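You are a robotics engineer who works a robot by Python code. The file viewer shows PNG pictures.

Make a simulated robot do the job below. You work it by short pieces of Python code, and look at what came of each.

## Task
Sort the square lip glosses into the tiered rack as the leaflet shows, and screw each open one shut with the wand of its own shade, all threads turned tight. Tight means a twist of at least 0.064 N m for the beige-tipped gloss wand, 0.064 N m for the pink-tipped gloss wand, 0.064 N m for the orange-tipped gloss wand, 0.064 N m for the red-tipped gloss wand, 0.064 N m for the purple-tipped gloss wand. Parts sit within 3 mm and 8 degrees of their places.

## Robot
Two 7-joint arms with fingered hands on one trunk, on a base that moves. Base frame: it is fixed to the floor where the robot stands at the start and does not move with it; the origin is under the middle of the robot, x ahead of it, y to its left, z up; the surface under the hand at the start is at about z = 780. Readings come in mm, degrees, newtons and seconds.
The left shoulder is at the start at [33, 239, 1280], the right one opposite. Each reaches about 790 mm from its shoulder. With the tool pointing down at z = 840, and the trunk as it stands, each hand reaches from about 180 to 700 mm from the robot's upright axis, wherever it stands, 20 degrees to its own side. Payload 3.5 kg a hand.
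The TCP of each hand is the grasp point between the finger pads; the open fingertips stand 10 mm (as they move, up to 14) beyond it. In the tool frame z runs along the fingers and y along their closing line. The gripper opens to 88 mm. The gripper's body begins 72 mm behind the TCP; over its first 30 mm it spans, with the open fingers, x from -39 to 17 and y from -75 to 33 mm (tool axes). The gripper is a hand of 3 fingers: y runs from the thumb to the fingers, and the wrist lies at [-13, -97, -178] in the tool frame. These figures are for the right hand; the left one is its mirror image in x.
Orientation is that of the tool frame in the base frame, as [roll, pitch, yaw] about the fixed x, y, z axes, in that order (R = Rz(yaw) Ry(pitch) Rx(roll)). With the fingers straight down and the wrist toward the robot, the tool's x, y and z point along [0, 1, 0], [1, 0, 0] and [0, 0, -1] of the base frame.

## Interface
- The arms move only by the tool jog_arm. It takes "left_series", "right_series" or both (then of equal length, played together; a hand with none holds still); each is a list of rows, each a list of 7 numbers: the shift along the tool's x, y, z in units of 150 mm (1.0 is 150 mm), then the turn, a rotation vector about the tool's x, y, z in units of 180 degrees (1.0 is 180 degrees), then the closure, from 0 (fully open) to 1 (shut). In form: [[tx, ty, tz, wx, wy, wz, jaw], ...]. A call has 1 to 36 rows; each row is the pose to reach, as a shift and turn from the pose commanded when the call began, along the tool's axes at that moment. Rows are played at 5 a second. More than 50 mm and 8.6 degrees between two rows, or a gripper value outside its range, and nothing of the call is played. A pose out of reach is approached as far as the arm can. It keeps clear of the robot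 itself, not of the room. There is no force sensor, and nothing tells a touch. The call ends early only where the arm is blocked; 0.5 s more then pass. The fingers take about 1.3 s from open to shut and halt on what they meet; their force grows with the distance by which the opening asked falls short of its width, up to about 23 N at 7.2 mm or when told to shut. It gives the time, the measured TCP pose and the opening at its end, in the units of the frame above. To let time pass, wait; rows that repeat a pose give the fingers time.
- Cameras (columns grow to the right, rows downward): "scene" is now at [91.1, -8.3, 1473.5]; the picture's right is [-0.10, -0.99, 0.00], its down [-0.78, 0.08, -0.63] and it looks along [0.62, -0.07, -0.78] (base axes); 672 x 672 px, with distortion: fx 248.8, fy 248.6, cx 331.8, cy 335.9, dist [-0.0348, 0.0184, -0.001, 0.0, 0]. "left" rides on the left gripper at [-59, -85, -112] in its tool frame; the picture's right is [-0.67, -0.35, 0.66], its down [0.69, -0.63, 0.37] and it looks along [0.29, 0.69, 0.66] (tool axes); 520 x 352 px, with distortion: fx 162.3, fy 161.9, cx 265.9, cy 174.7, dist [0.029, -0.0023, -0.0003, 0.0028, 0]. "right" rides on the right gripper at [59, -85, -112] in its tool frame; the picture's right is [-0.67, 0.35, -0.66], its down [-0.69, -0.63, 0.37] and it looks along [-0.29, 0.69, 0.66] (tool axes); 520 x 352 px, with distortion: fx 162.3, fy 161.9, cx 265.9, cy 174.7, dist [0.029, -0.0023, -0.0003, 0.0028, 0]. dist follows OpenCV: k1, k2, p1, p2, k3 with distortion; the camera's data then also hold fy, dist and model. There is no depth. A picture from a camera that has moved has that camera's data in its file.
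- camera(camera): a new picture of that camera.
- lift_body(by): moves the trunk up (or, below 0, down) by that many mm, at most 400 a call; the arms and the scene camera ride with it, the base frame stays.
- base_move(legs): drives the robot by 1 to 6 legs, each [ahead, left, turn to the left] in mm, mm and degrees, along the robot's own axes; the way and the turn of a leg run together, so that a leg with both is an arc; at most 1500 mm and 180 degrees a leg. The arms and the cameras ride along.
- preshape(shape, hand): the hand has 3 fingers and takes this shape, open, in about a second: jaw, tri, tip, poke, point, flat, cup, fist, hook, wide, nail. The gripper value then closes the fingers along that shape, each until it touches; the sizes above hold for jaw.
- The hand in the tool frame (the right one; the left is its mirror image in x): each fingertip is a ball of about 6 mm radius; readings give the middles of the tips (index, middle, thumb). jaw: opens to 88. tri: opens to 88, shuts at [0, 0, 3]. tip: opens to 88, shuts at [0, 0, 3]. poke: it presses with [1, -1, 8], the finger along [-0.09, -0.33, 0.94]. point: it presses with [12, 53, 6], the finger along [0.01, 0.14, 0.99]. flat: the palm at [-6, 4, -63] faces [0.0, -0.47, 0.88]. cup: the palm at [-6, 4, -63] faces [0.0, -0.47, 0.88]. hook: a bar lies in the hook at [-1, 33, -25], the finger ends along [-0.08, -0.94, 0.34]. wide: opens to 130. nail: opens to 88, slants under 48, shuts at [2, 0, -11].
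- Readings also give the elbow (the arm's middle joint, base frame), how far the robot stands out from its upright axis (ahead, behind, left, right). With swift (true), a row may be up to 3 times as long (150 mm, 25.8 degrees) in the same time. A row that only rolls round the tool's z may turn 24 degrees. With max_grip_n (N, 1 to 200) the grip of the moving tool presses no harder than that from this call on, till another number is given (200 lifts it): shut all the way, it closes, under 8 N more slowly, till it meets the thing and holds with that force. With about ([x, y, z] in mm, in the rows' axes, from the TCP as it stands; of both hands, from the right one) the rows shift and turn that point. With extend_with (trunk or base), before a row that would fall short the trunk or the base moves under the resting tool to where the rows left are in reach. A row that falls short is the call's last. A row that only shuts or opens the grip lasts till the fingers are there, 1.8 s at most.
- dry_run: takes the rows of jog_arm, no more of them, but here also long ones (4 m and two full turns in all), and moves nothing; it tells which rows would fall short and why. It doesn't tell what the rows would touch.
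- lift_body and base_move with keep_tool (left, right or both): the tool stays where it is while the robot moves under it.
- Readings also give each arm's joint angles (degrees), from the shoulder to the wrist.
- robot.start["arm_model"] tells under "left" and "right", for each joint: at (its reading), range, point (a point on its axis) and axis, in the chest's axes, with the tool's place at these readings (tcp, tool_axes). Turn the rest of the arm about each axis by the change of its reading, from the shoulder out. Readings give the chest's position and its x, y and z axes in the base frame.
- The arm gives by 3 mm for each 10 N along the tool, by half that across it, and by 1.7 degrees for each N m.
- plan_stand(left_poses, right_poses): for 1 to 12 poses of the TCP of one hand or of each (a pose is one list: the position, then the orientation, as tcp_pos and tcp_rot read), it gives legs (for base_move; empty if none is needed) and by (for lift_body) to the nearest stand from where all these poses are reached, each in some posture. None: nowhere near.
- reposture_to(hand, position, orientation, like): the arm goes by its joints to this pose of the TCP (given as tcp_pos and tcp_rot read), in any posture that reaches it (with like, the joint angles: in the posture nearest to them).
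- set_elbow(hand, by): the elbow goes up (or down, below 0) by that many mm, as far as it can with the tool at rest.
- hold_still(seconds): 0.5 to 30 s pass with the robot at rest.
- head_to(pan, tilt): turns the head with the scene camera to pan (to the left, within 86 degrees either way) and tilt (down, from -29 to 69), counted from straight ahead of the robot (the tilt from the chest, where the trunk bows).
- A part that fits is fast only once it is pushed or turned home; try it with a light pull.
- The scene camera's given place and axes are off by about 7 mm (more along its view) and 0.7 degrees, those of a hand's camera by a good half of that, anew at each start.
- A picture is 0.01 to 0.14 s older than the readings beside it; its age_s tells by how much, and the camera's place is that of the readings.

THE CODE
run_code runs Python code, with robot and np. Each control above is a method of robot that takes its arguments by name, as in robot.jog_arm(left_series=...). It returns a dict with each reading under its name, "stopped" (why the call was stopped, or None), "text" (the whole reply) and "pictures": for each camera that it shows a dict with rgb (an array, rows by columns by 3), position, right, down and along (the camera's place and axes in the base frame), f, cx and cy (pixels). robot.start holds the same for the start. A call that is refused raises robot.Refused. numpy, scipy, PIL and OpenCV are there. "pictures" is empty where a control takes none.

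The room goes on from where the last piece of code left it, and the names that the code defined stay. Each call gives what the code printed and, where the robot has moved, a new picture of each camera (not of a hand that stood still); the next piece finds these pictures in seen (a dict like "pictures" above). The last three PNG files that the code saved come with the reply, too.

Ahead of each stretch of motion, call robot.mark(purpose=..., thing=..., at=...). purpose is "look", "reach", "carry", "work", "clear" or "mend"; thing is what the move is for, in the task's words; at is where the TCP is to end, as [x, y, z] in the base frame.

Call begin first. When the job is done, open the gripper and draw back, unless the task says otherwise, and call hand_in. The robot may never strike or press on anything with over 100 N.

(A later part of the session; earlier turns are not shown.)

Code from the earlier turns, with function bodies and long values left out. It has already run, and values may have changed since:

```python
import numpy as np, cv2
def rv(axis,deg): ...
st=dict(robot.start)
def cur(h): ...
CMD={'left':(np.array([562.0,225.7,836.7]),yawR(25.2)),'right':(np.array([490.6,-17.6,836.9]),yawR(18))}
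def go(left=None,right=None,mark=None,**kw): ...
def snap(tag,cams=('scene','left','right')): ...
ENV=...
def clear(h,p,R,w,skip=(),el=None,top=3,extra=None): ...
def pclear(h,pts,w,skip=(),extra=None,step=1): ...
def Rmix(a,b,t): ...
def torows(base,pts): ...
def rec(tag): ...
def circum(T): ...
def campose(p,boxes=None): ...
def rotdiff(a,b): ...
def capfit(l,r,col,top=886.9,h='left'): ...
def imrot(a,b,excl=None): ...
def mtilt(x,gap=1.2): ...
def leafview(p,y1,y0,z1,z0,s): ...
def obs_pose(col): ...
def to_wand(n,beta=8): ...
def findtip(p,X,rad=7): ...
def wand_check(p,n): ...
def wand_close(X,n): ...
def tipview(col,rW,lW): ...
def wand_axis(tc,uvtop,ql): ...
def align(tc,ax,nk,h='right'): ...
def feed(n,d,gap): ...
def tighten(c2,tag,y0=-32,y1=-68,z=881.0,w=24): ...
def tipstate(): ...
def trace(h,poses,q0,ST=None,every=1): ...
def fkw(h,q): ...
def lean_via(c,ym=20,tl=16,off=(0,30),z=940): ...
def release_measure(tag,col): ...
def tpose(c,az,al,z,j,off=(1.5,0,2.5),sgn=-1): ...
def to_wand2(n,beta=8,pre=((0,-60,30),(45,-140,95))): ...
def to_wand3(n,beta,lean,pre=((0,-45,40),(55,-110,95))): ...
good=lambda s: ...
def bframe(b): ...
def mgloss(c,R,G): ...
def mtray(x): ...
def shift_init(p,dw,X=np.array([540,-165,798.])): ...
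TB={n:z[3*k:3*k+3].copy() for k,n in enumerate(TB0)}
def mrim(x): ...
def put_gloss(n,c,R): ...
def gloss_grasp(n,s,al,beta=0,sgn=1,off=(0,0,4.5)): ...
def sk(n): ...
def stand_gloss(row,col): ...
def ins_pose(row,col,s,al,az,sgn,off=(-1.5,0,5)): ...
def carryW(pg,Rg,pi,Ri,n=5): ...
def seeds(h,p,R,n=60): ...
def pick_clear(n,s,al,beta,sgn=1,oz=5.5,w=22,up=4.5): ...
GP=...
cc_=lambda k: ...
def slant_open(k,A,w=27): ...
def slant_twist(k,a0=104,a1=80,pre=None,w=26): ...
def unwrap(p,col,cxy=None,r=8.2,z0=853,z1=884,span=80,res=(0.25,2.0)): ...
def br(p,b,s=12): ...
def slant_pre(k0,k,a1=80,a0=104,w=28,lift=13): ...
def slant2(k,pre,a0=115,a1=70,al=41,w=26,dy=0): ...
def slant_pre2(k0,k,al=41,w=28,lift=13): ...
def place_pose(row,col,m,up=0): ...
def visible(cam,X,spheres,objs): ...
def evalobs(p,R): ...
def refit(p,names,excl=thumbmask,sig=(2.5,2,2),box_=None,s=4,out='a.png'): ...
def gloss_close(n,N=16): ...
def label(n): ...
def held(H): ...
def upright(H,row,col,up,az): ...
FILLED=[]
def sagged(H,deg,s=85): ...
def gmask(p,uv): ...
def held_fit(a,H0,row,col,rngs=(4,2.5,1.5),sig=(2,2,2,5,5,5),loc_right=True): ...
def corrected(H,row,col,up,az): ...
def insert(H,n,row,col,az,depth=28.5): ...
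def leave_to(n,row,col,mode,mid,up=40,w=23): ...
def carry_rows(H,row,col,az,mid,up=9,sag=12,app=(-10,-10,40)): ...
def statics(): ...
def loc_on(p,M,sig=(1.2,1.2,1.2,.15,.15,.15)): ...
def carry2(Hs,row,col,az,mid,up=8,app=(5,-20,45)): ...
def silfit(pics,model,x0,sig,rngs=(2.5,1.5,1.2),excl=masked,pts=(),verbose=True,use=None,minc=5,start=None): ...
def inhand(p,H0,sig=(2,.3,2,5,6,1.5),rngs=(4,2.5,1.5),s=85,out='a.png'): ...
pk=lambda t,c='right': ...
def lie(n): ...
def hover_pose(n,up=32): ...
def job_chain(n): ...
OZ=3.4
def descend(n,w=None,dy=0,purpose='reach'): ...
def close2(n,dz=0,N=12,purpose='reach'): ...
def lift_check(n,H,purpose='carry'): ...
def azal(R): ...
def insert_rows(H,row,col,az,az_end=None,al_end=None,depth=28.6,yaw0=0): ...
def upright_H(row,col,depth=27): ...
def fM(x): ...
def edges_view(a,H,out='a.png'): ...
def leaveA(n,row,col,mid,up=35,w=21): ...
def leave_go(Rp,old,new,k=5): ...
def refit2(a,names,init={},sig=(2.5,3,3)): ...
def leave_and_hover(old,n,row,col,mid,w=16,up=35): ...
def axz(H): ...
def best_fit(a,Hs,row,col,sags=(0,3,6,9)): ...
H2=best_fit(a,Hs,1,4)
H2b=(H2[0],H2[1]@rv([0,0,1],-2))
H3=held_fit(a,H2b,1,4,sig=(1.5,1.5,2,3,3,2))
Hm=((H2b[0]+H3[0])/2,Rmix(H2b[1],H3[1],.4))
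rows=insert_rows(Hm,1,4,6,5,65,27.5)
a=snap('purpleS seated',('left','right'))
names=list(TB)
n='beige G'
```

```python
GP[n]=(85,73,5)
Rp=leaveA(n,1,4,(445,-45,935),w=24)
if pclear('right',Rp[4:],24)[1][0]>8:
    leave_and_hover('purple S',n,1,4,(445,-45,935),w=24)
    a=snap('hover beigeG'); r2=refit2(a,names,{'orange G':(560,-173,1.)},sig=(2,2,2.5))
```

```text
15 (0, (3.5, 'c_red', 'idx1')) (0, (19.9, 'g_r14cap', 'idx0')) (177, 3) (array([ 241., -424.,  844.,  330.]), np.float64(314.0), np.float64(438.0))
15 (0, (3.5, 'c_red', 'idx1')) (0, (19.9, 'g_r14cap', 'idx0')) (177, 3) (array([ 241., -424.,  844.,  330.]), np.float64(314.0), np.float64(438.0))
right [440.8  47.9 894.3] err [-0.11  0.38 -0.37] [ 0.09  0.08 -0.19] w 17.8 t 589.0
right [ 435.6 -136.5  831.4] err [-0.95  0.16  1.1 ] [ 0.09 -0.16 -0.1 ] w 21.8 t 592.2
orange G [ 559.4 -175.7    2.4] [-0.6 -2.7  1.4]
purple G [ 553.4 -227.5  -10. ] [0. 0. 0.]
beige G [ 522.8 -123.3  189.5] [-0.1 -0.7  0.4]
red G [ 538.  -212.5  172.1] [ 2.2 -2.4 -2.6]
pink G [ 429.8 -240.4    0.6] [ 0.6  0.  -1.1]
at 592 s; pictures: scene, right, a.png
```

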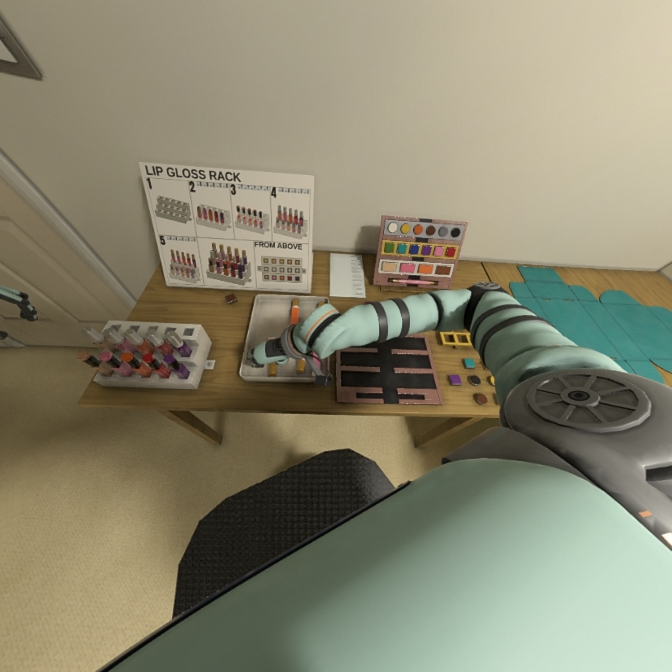

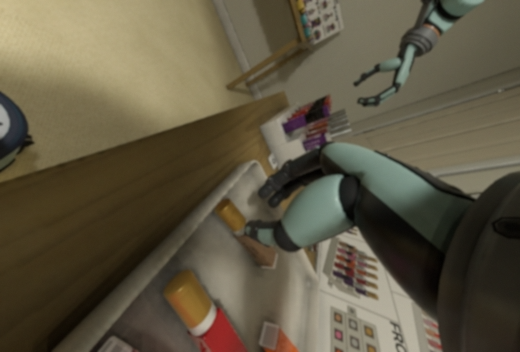

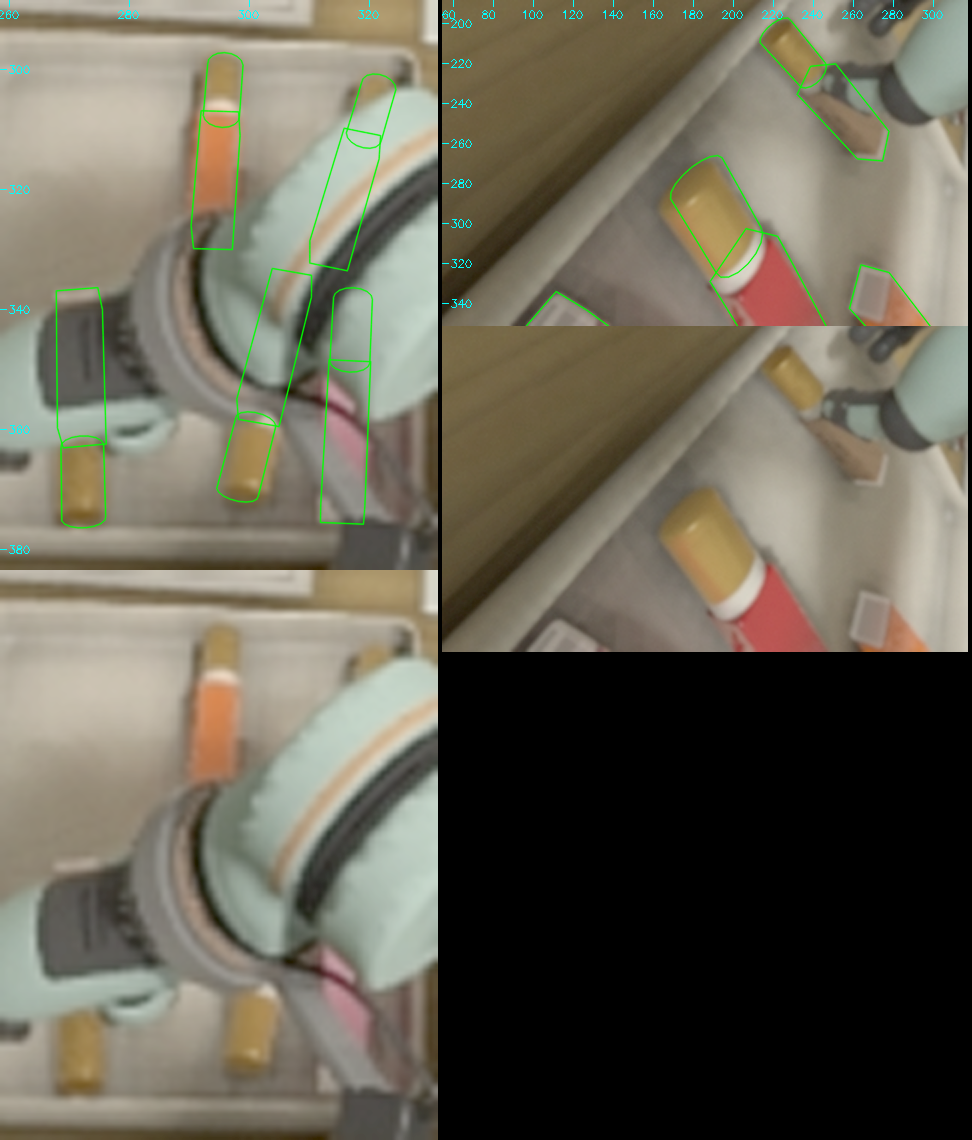

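```python
TB['beige G']=(TB['beige G']+r2['beige G'])/2; TB['orange G']=r2['orange G']
for nm in names: put_gloss(nm,*lie(nm))
g=descend(n)
```

```text
[(2.4, 'trayfloor', 'th0'), (4.5, 'trayF', 'idx1'), (6.3, 'table', 'th0')]
right [ 437.  -135.9  796.5] err [-0.14  1.49  1.86] [ 0.1  -0.26 -0.38] w 21.7 t 593.9
off target [0.4 1.4 1.2] [[4.9, 18.4, 4.4], [-9.0, 18.1, 4.0], [-1.3, -17.9, 2.8]]
cam shift (array([-2. , -4.3,  2.3]), array([ 0. ,  0. , -0.6]), 33) cap in tool [-2.3  2.3  7.6]
at 594 s; pictures: scene, right, a.png
```

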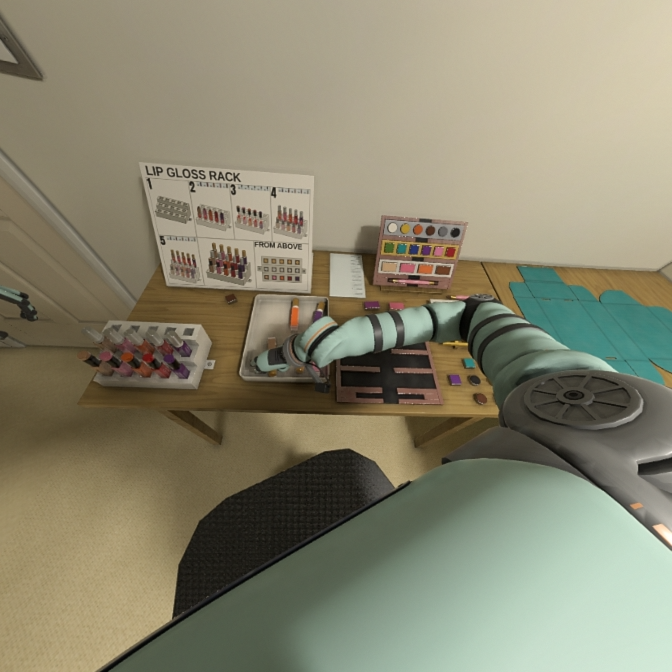

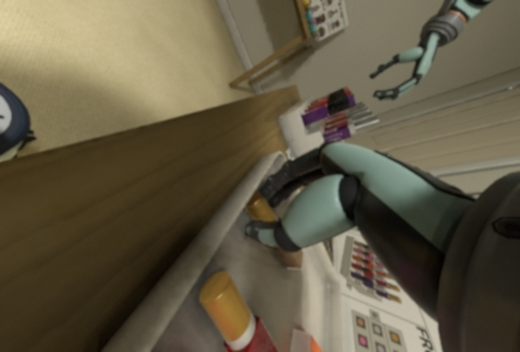

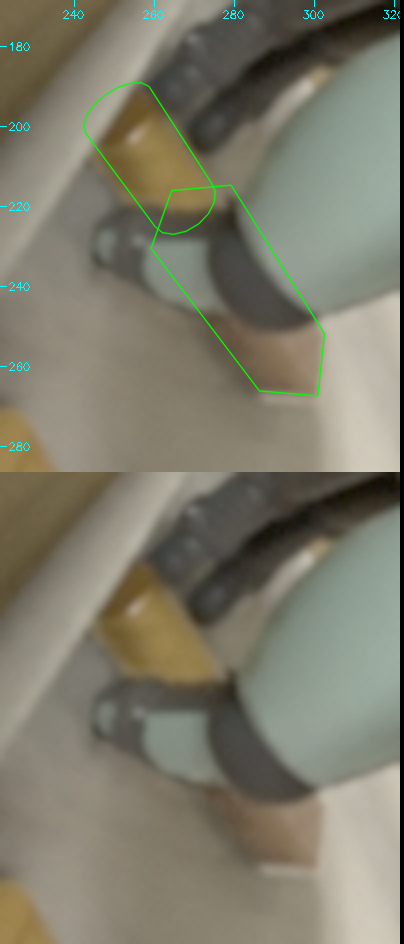

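```python
H=close2(n,-1.4); T,R=cur('right'); c,Rb=lie(n); Hk=(R.T@(c-T),R.T@Rb); print('kinematic axis z',axz(Hk), T-gloss_grasp(n,*GP[n],off=(-1.5,0,OZ))[0])
```

```text
right [ 437.6 -137.8  795.4] err [ 0.46 -0.41  2.16] [ 0.1  -0.26 -0.38] w 13.1 t 595.4
[[4.9, 10.5, 2.5], [-8.1, 11.6, 2.1], [-1.9, -15.2, 1.9]]
beige G closed grip point in tool [-0.4 -2.2  6.3] axis z at x=-2: 6.8 alpha 72.6 turn [ 0.   0.1 -0.2] tips 26.2
kinematic axis z 3.732224711594068 [ 1.03 -0.5   0.1 ]
at 595 s; pictures: scene, right, a.png
```

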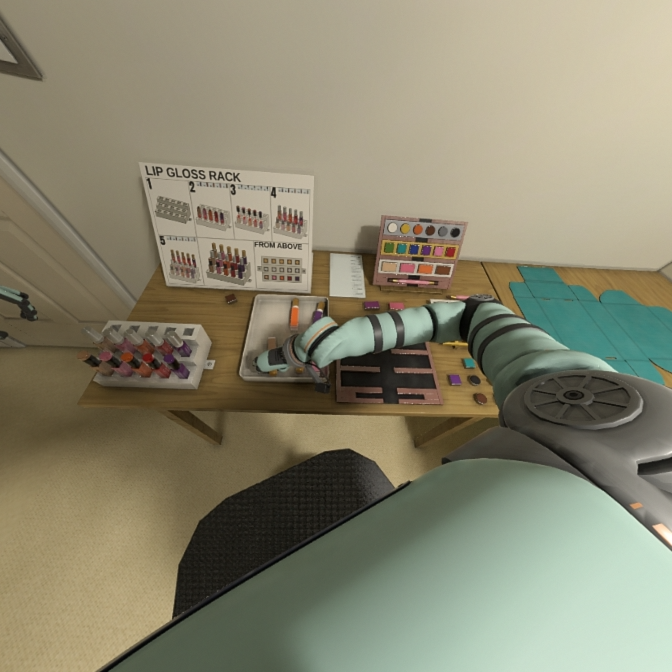

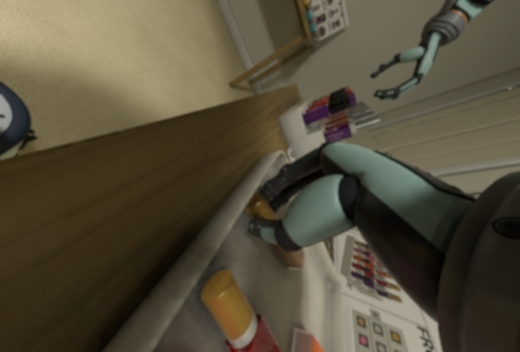

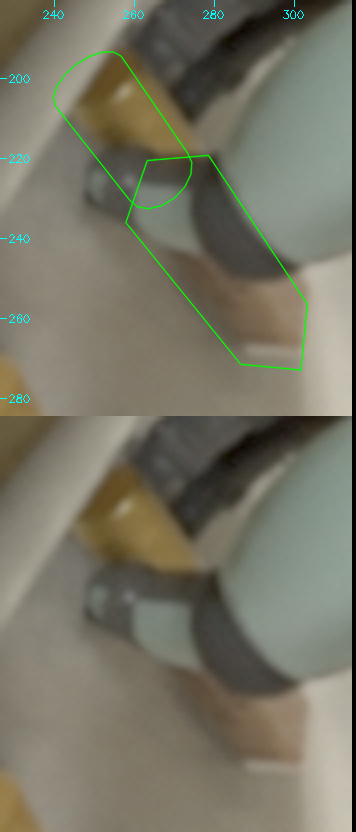

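```python
Hk=(Hk[0]+np.array([0,-1.5,0]),Hk[1])
H1=lift_check(n,Hk); print(st['right_fingertips'])
```

```text
right [ 437.6 -135.9  817.1] err [ 0.46  1.49 -1.14] [ 0.27 -0.03 -0.33] w 12.1 t 597.2
beige G up grip point in tool [-2.2 -1.7  2. ] axis z at x=-2: 1.9 alpha 67.0 turn [-0.6  1.7 -0.4] tips 24.8
[[5.0, 9.8, 4.3], [-9.5, 11.6, 3.6], [-0.9, -14.1, 2.0]]
at 597 s; pictures: scene, right, a.png
```

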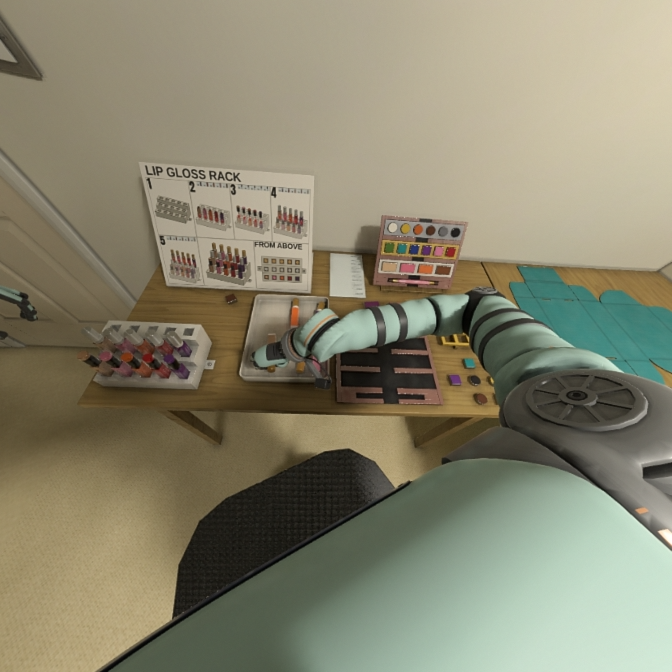

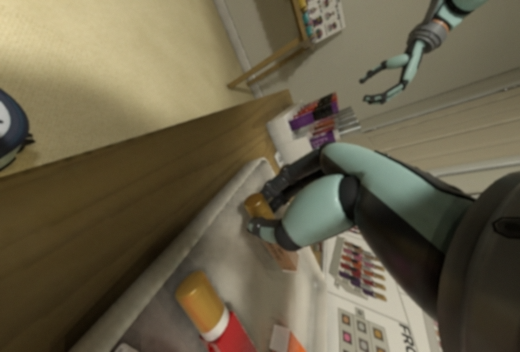

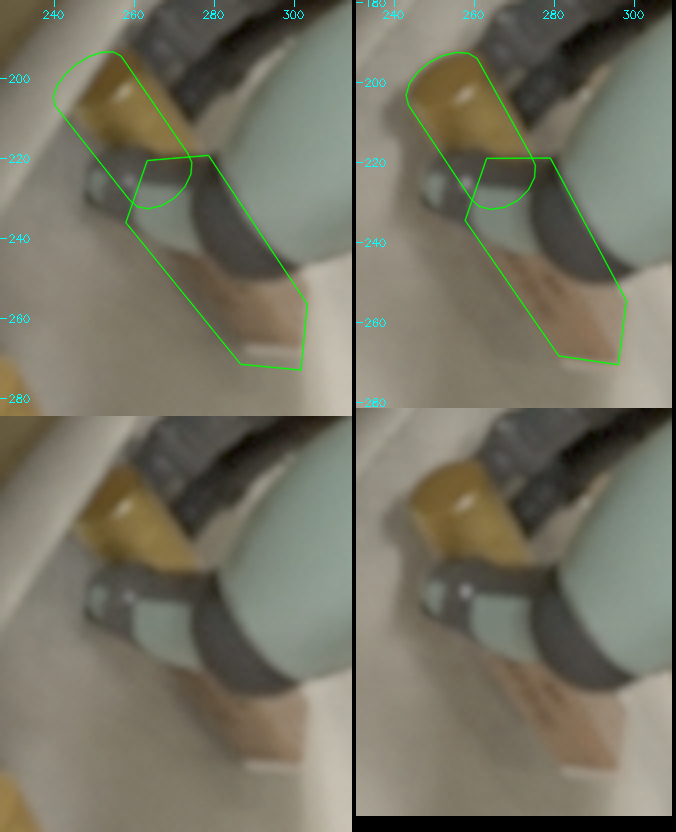

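```python
Hs=sagged(H1,3)
print(upright(Hs,2,0,8,90)[0],azal(upright(Hs,2,0,8,90)[1]))
for mid in ((475,-20,975),(490,0,990)):
    try: Rp=carry2(Hs,2,0,90,mid,app=(5,-25,40))
    except AssertionError: print('no',mid)
```

```text
[485.98 209.31 953.93] (np.float64(86.8246306821617), np.float64(63.97761531711127))
28 held (22, (18.1, 'tier2', 'held')) (44, 25) (array([ 238., -428.,  843.,  334.]), np.float64(316.0), np.float64(554.0)) True [(13.6, 'g_r10cap', 'th0'), (19.3, 'g_r11cap', 'th1'), (19.6, 'g_r13cap', 'flange')]
28 held (22, (18.1, 'tier2', 'held')) (44, 25) (array([ 238., -428.,  843.,  334.]), np.float64(317.0), np.float64(554.0)) True [(13.6, 'g_r10cap', 'th0'), (19.3, 'g_r11cap', 'th1'), (19.6, 'g_r13cap', 'flange')]
at 597 s; pictures: scene
```

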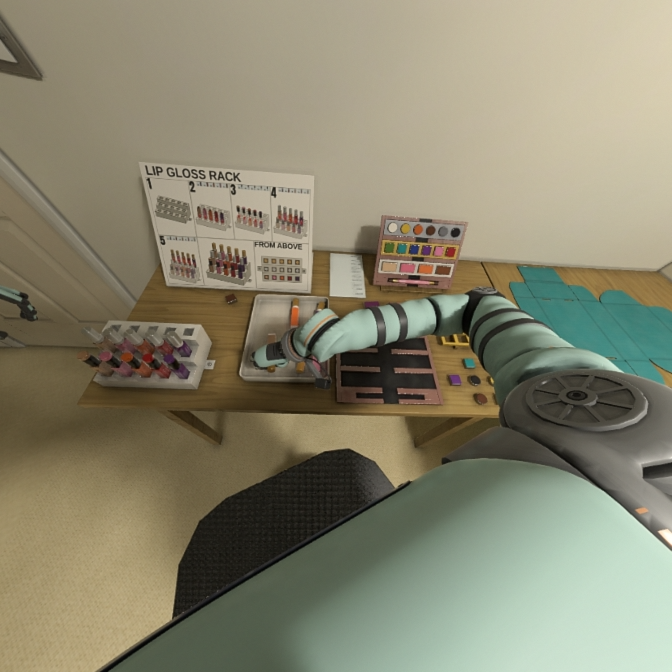

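```python
Rp=carry2(Hs,2,0,90,(480,-15,975),app=(5,-25,40))
go(right=Rp,mark=('carry',label(n),upright(Hs,2,0,-28,90)[0]))
a=snap('beigeG over',('left','right')); H2=best_fit(a,Hs,2,0,sags=(-3,0,3,6)); print(st['right_fingertips'])
```

```text
28 held (22, (18.1, 'tier2', 'held')) (44, 25) (array([ 238., -428.,  843.,  334.]), np.float64(317.0), np.float64(554.0)) True [(13.6, 'g_r10cap', 'th0'), (19.3, 'g_r11cap', 'th1'), (19.6, 'g_r13cap', 'flange')]
right [485.9 208.5 953.7] err [-0.08 -0.81 -0.23] [0.06 0.16 0.06] w 12.0 t 604.0
-3 16 n [13, 25] rms 0.59 foot-hole [-4.1  -4.16  5.91] lean [3.  4.7] yaw -2.0 alpha 68.9
0 62 n [30, 31] rms 0.48 foot-hole [1.92 5.46 6.27] lean [-1.2 -1.6] yaw 0.5 alpha 62.4
3 62 n [30, 31] rms 0.48 foot-hole [1.86 5.49 6.36] lean [-1.2 -1.6] yaw 0.5 alpha 62.3
6 62 n [30, 31] rms 0.49 foot-hole [1.86 5.51 6.36] lean [-1.2 -1.6] yaw 0.5 alpha 62.3
loc left [ 0.12 -0.1   0.37  0.02  0.01  0.01] 55 0.7
loc right [-1.46 -0.21 -0.04  0.01 -0.07  0.02] 43 0.75
[ 0.03  0.11 -0.07 -0.07  0.01  0.32] sd [0.34 0.24 0.44 0.27 0.31 1.76] n [29, 31] rms 0.38
foot-hole [1.92 5.48 6.19] lean [-1.2 -1.5] yaw 0.9 alpha 62.4
[[5.0, 9.8, 4.3], [-9.3, 11.1, 3.5], [-0.9, -14.1, 2.0]]
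at 604 s; pictures: scene, right, a.png, b.png
```

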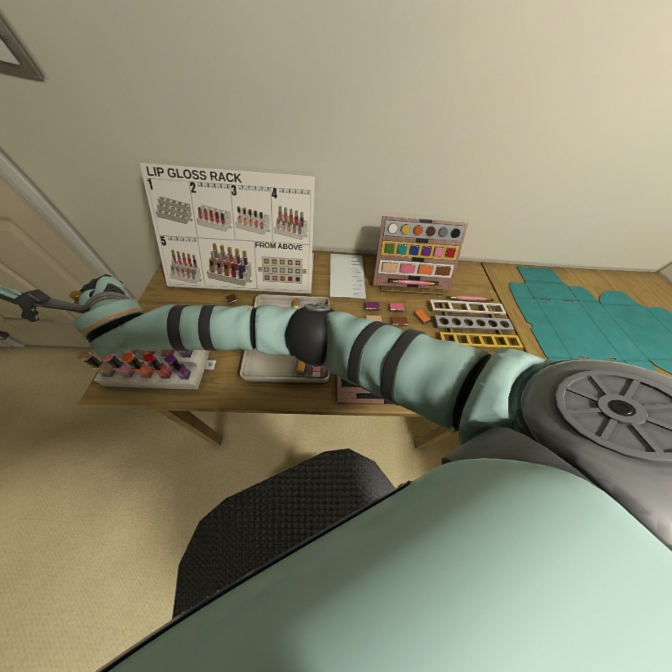

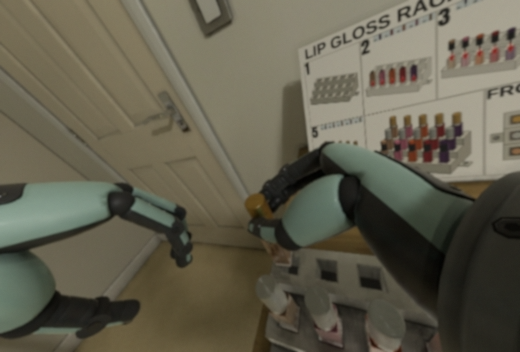

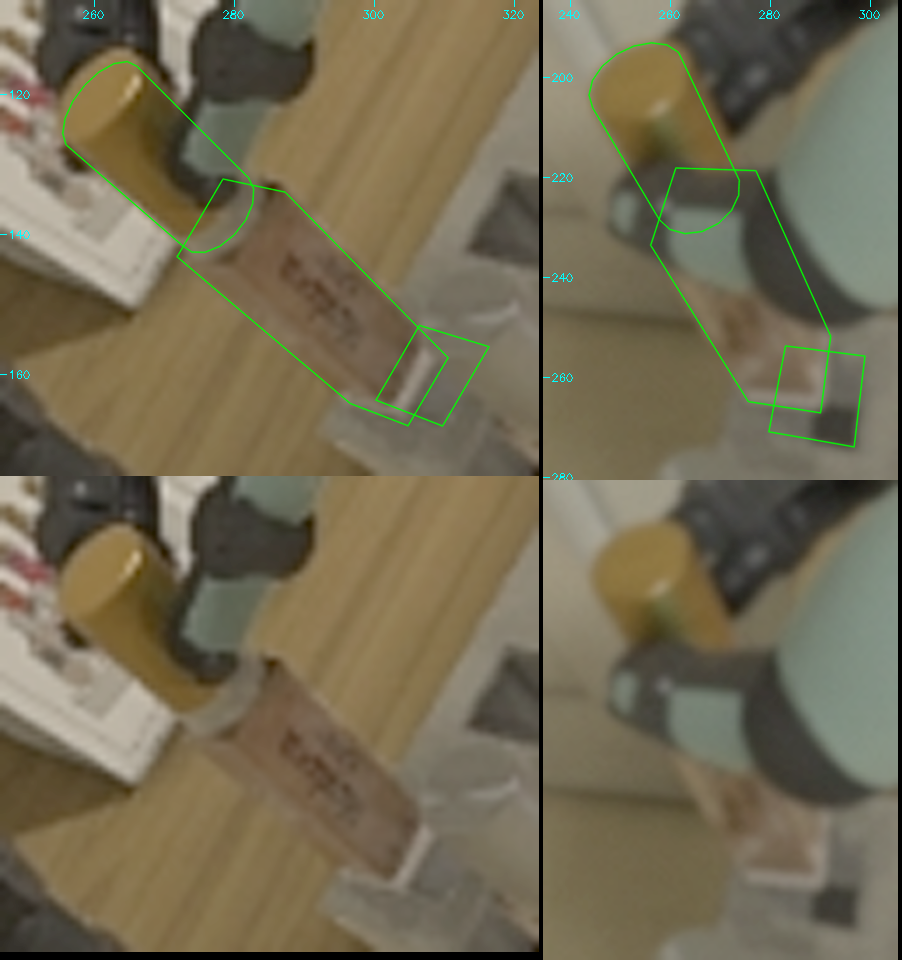

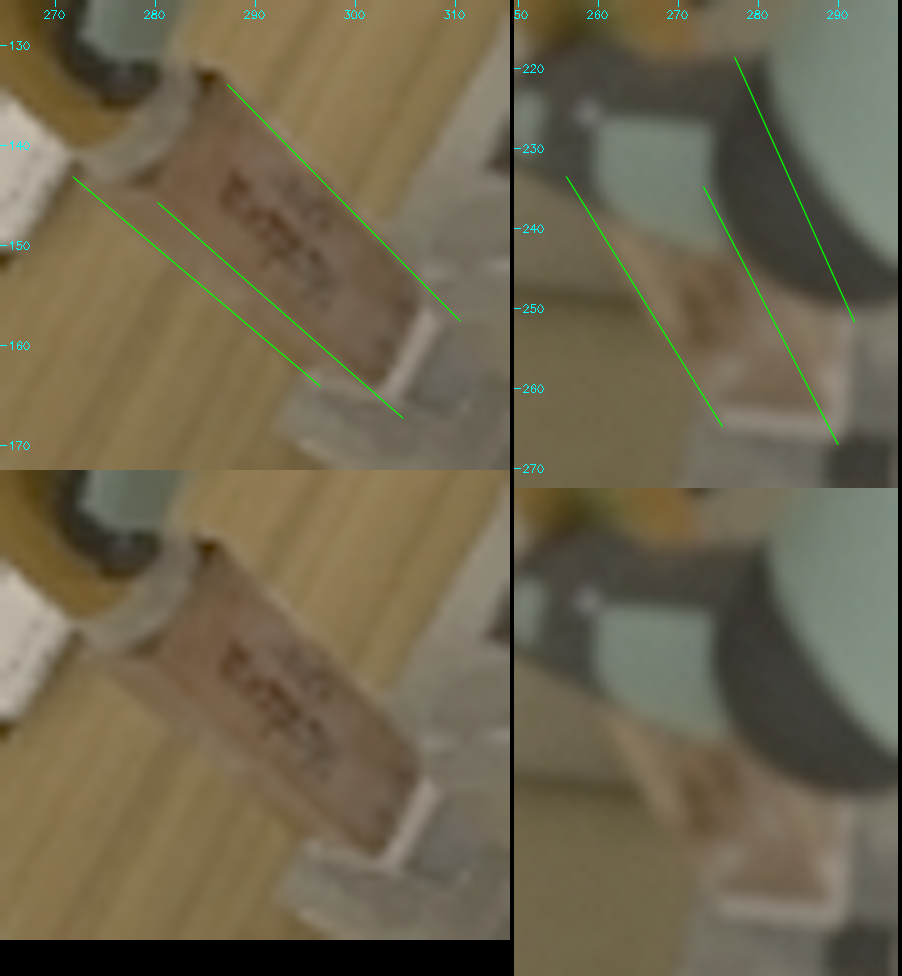

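```python
rows=insert_rows(H2,2,0,90,None,66,27.5)
p0,R0=CMD['right']; first=(0.5*(p0+rows[0][0]),Rmix(R0,rows[0][1],.5),1)
go(right=[first]+rows[:2],mark=('carry',label(n),rows[-1][0]))
a=snap('beigeG +3',('left','right')); H3=held_fit(a,H2,2,0,sig=(1.5,1.5,2,3,3,2)); print(st['right_fingertips'], (H3[0]-H2[0]).round(1))
```

```text
az,alpha [86.5 62.4] -> [86.5 62.4] clear (10, (18.4, 'g_r10cap', 'th0')) open [(16.0, 'g_r10cap', 'th0'), (21.7, 'g_r11cap', 'th1')]
right [488.2 206.2 951.5] err [ 2.35 -0.01  0.61] [ 0.18 -0.15 -0.05] w 12.0 t 604.9
loc left [ 0.01 -0.12  0.4   0.03  0.    0.02] 59 0.78
loc right [ 0.33  0.37 -0.56 -0.07  0.04 -0.02] 43 0.65
[-0.9  -1.64 -0.29  0.03 -1.65  0.55] sd [0.36 0.25 0.44 0.26 0.33 1.61] n [26, 24] rms 0.39
foot-hole [ 4.48 -0.58  3.6 ] lean [-2.  -0.2] yaw 0.4 alpha 62.3
[[5.0, 9.8, 4.3], [-9.3, 11.1, 3.5], [-0.9, -14.1, 2.0]] [-0.8  1.7 -1.2]
at 605 s; pictures: scene, right, a.png
```

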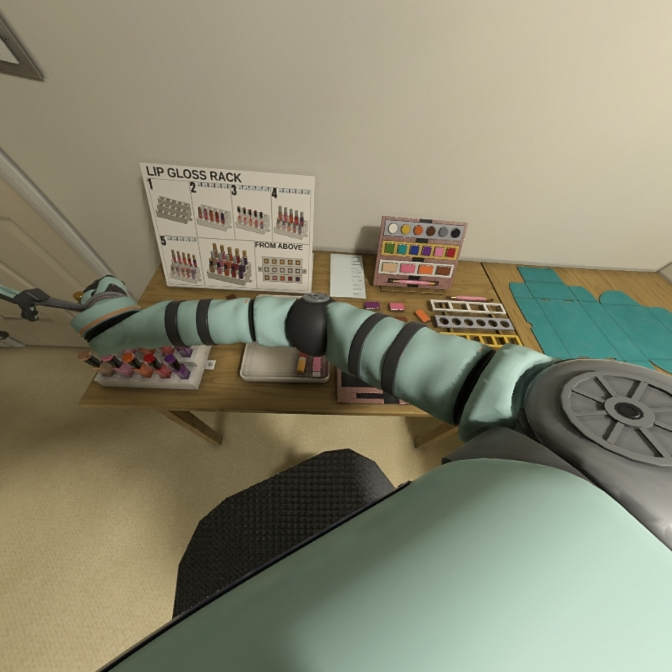

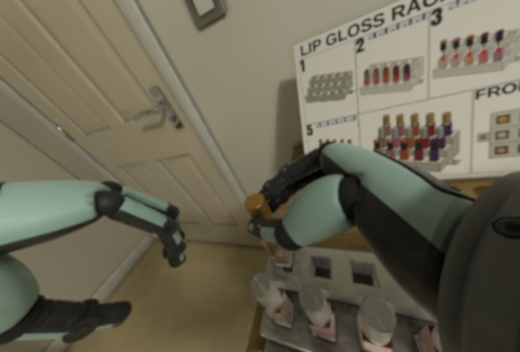

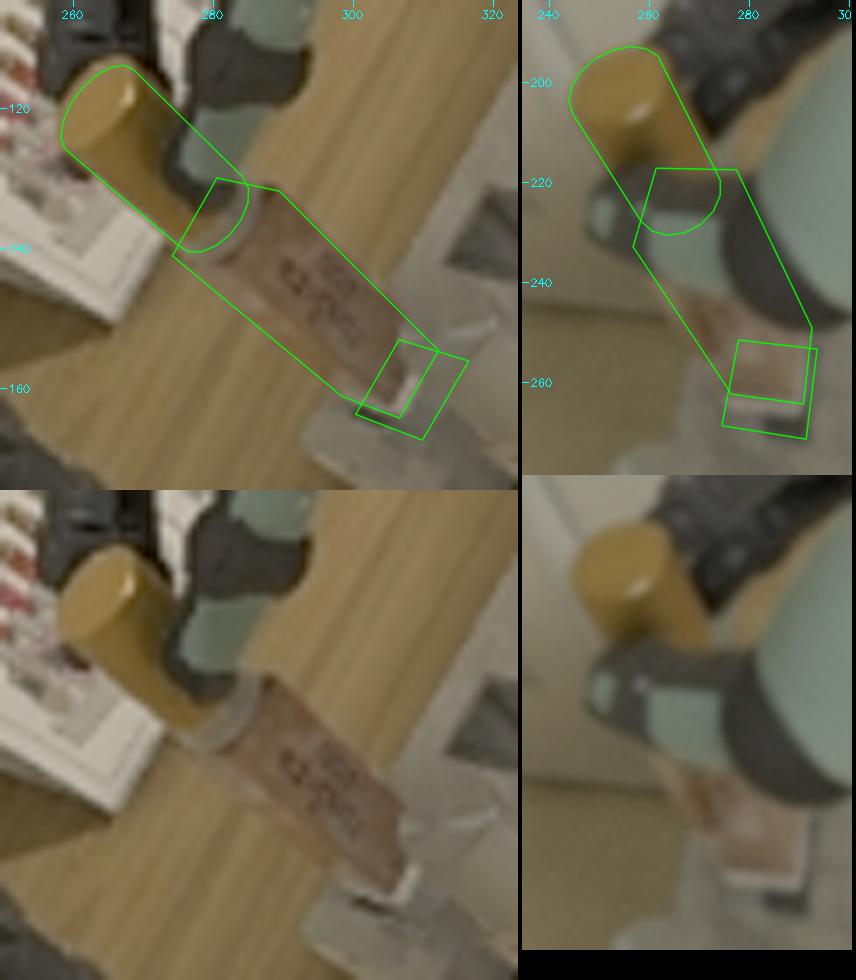

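```python
rows=insert_rows(H2,2,0,90,None,66,27.5); print(rows[1][0]-CMD['right'][0])
go(right=[rows[1],(rows[2][0]+[0,0,1.5],rows[2][1],1)],mark=('carry',label(n),rows[-1][0]))
a=snap('beigeG +1.5',('left','right')); H3=held_fit(a,H2,2,0,rngs=(1.5,1.2),sig=(.7,.7,1,1,1,2)); print(st['right_fingertips'], (H3[0]-H2[0]).round(1))
```

```text
az,alpha [86.8 62.2] -> [86.8 62.2] clear (10, (16.1, 'g_r10cap', 'th0')) open [(13.8, 'g_r10cap', 'th0'), (20.0, 'g_r11cap', 'th1')]
[-2.43 -0.8  -0.84]
right [483.8 204.8 949.3] err [ 0.38 -0.61  0.75] [ 0.3   0.15 -0.42] w 12.0 t 605.6
loc left [-0.8  -0.36  0.28  0.14 -0.06 -0.  ] 58 0.85
loc right [ 0.17 -0.01 -0.47 -0.02  0.04 -0.  ] 46 0.7
[-0.39 -0.05 -0.06 -0.02  0.17  0.04] sd [0.32 0.23 0.4  0.23 0.3  1.47] n [24, 30] rms 0.34
foot-hole [-3.05 -0.49  1.6 ] lean [ 0.5 -0.1] yaw -0.3 alpha 62.5
[[5.0, 9.8, 4.3], [-9.3, 11.1, 3.5], [-0.9, -14.1, 2.0]] [-0.1 -0.6 -0.1]
at 606 s; pictures: scene, right, a.png
```

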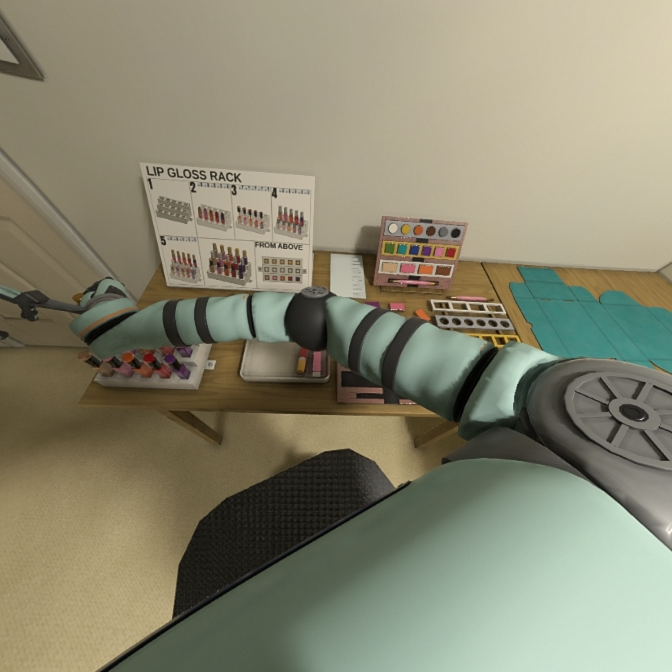

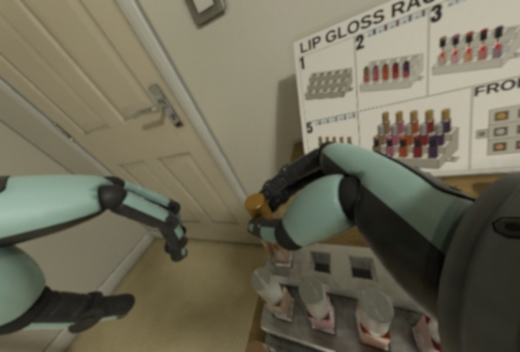

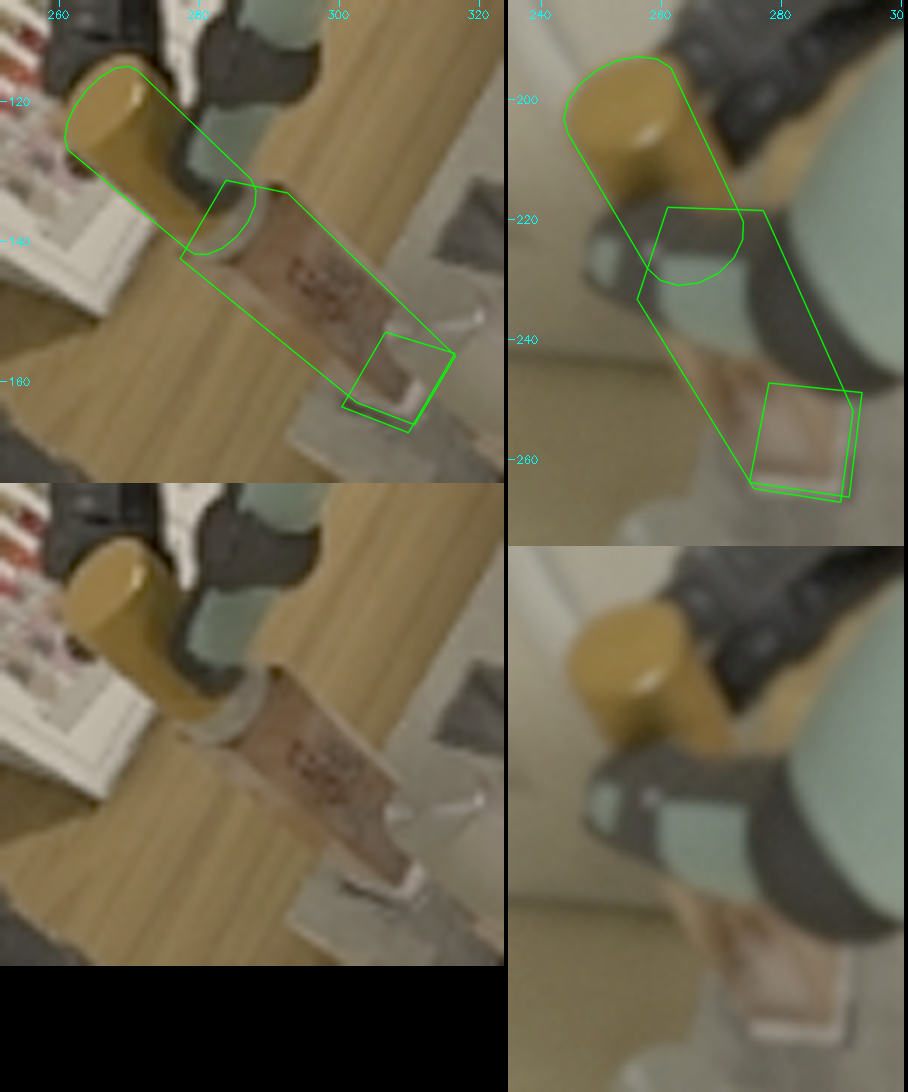

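```python
p0,R0=CMD['right']
go(right=[(p0+[1.7,.3,-.5],R0,1)],mark=('carry',label(n),rows[-1][0]))
a=snap('beigeG +1',('left','right')); H4=held_fit(a,H2,2,0,rngs=(1.5,1.2),sig=(.7,.7,1,1,1,2)); print(st['right_fingertips'], (H4[0]-H2[0]).round(1))
```

```text
right [487.7 205.5 949.3] err [ 2.58 -0.21  1.25] [ 0.09  0.14 -0.31] w 12.0 t 606.3
loc left [-0.82 -0.28  0.26  0.1  -0.05 -0.01] 61 0.91
loc right [ 0.21 -0.12  0.59  0.03 -0.   -0.05] 40 0.61
[-0.61 -0.16  0.    0.07 -1.21  0.64] sd [0.34 0.24 0.41 0.24 0.31 1.55] n [25, 26] rms 0.4
foot-hole [ 2.69 -0.08  1.65] lean [-0.9  0. ] yaw 0.4 alpha 62.3
[[5.0, 9.8, 4.3], [-9.3, 11.1, 3.5], [-0.9, -14.1, 2.0]] [0.1 1.2 0. ]
at 606 s; pictures: scene, a.png
```

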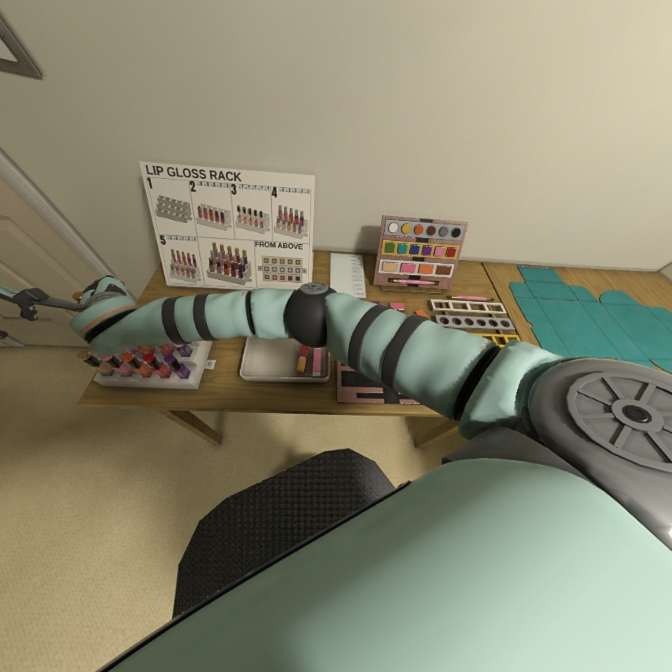

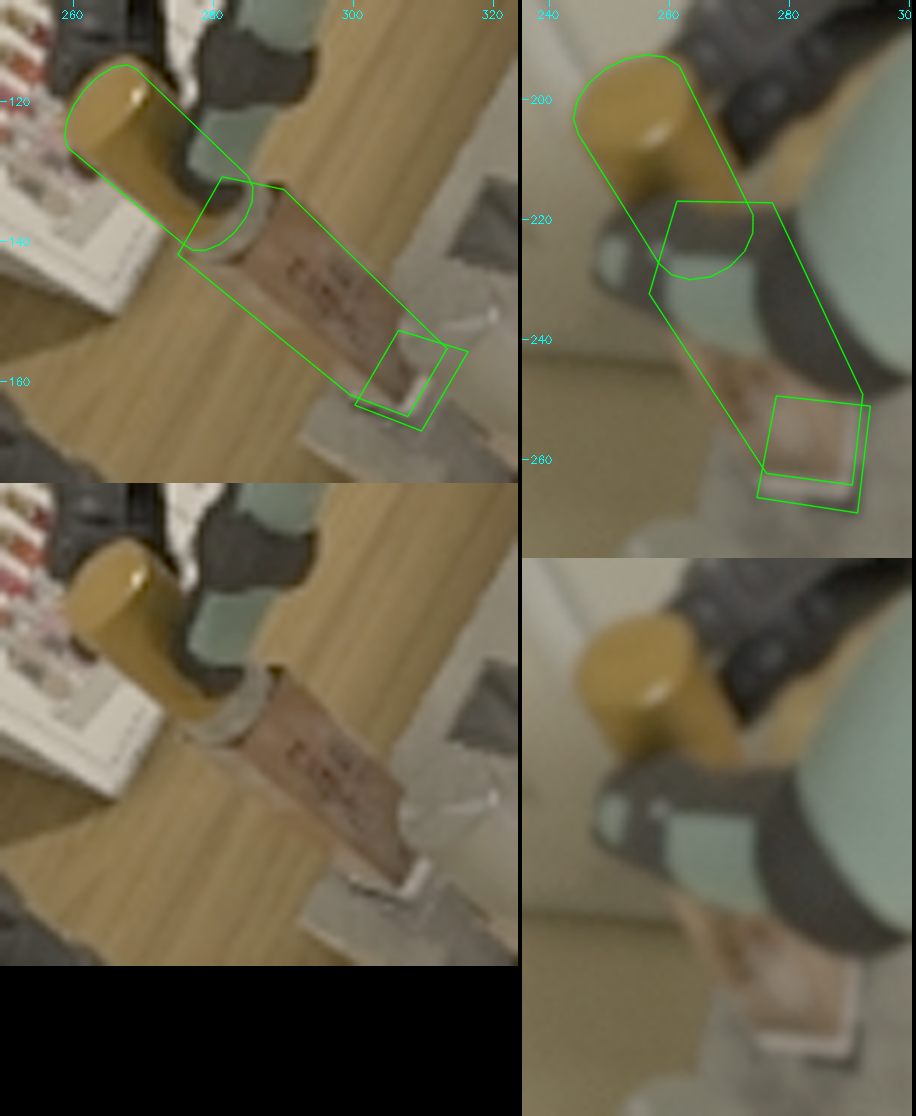

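```python
p0,R0=CMD['right']
go(right=[(p0+[-.3,0,-u],R0,1) for u in (1.5,3.5,6.5)],mark=('carry',label(n),rows[-1][0]))
a=snap('beigeG -5',('left','right')); H4=held_fit(a,H2,2,0,rngs=(2,1.5),sig=(1,1,1.5,1.5,1.5,2)); print(st['right_fingertips'], (H4[0]-H2[0]).round(1))
```

```text
right [485.3 205.6 942.5] err [ 0.48 -0.11  0.95] [ 0.09  0.14 -0.31] w 12.0 t 607.4
loc left [-0.7  -0.42  0.33  0.11 -0.06 -0.02] 62 0.85
loc right [-0.23  0.47 -0.8  -0.08 -0.01  0.03] 43 0.69
[ 0.64 -1.04 -0.92  0.6   0.03  0.14] sd [0.36 0.25 0.45 0.26 0.31 1.51] n [25, 27] rms 0.41
foot-hole [-0.31 -0.09 -6.07] lean [ 0.3 -0.5] yaw -0.1 alpha 61.8
[[5.0, 9.8, 4.3], [-9.3, 11.1, 3.5], [-0.9, -14.1, 2.0]] [-0.8  0.6  0.3]
at 607 s; pictures: scene, right, a.png
```

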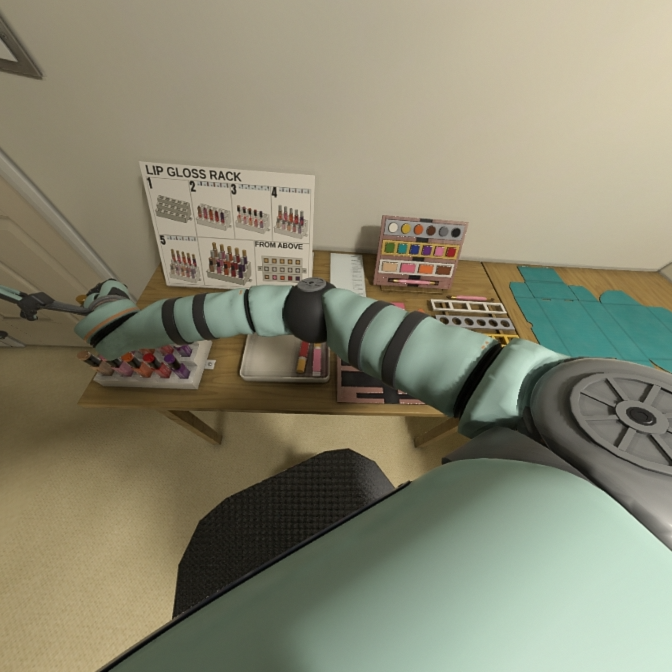

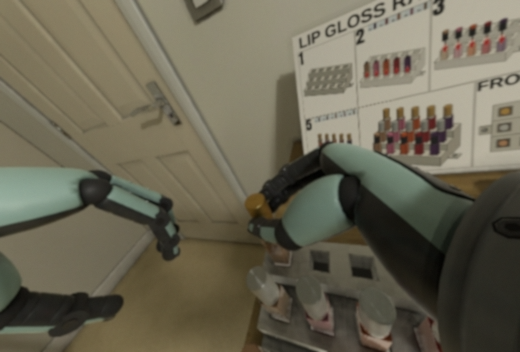

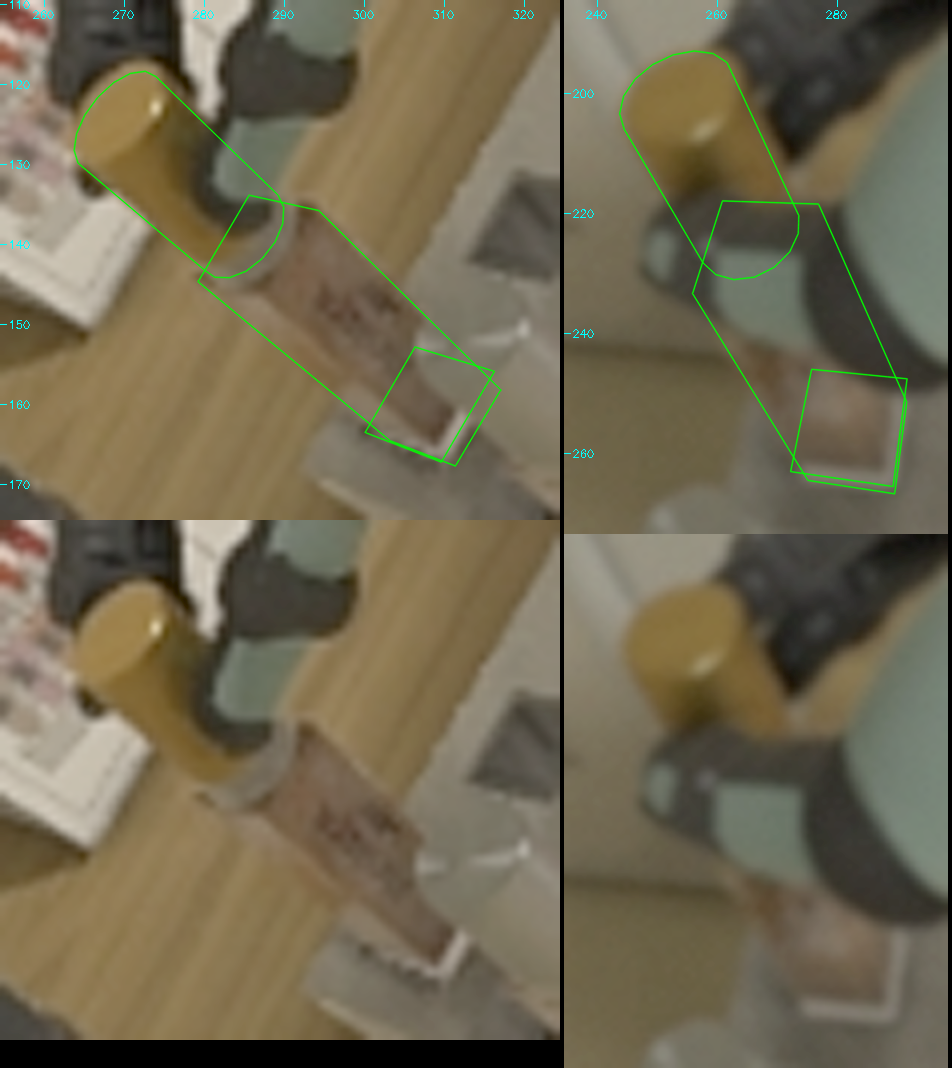

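```python
p0,R0=CMD['right']
go(right=[(p0+[0,0,-u],R0,1) for u in (4,9,14,18,21,22)],mark=('carry',label(n),p0-[0,0,22]))
a=snap('beigeG seated',('left','right')); H5=held_fit(a,upright_H(2,0),2,0,sig=(1.5,1.5,2,3,3,2)); print(st['right_fingertips'])
E0=dict(ENV)
for c_ in (0,1,3): stand_gloss(2,c_)
for az in (0,5,9):
    for al in (72,66): p_,R_=ins_pose(2,2,85,al,az,1,off=(-1.5,0,3.4)); print(az,al,clear('right',p_,R_,20,top=4))
ENV.clear(); ENV.update(E0)
for al,be in ((76,2),(73,5),(73,0)):
    pg,Rg=gloss_grasp('red G',85,al,be,off=(-1.5,0,OZ)); print(al,be,pg.round(),clear('right',pg,Rg,21,skip=['g_red G'],top=3))
```

```text
right [485.9 206.5 919.6] err [1.08 0.79 0.05] [ 0.09  0.14 -0.31] w 12.0 t 608.8
loc left [-0.71 -0.39  0.3   0.13 -0.06 -0.01] 59 0.76
loc right [ 0.81 -0.95 -0.22  0.03  0.05 -0.03] 36 0.73
[-0.99 -0.65 -0.17 -0.42  1.24  0.25] sd [0.45 0.32 0.53 0.56 0.37 1.84] n [15, 17] rms 0.5
foot-hole [ -2.82  -1.28 -27.15] lean [1.2 0.4] yaw 0.2 alpha 62.8
[[5.0, 9.8, 4.3], [-9.3, 11.1, 3.5], [-0.9, -14.1, 2.0]]
0 72 [(-0.8, 'g_r11cap', 'idx1'), (1.8, 'g_r21cap', 'mid0'), (6.5, 'g_r13cap', 'th1'), (8.2, 'g_r23cap', 'th0')]
0 66 [(1.2, 'g_r21cap', 'mid0'), (2.6, 'g_r11cap', 'idx1'), (8.1, 'g_r23cap', 'th0'), (10.3, 'g_r13cap', 'th1')]
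5 72 [(-0.5, 'g_r11cap', 'idx1'), (3.6, 'g_r21cap', 'mid0'), (6.1, 'g_r13cap', 'th1'), (6.6, 'g_r23cap', 'th0')]
5 66 [(2.8, 'g_r11cap', 'idx1'), (2.9, 'g_r21cap', 'mid0'), (6.5, 'g_r23cap', 'th0'), (10.1, 'g_r13cap', 'th1')]
9 72 [(0.5, 'g_r11cap', 'idx1'), (5.1, 'g_r23cap', 'th0'), (5.3, 'g_r21cap', 'mid0'), (6.2, 'g_r13cap', 'th1')]
9 66 [(3.5, 'g_r11cap', 'idx1'), (4.4, 'g_r21cap', 'mid0'), (4.9, 'g_r23cap', 'th0'), (10.1, 'g_r13cap', 'th1')]
76 2 [ 449. -202.  795.] [(2.3, 'g_pink G', 'th0'), (2.5, 'trayfloor', 'idx0'), (6.4, 'table', 'idx0')]
73 5 [ 449. -202.  795.] [(1.1, 'g_pink G', 'th0'), (2.6, 'trayfloor', 'th0'), (6.5, 'table', 'th0')]
73 0 [ 449. -202.  795.] [(1.6, 'trayfloor', 'idx0'), (2.9, 'g_pink G', 'th0'), (5.5, 'table', 'idx0')]
at 609 s; pictures: scene, right, a.png
```

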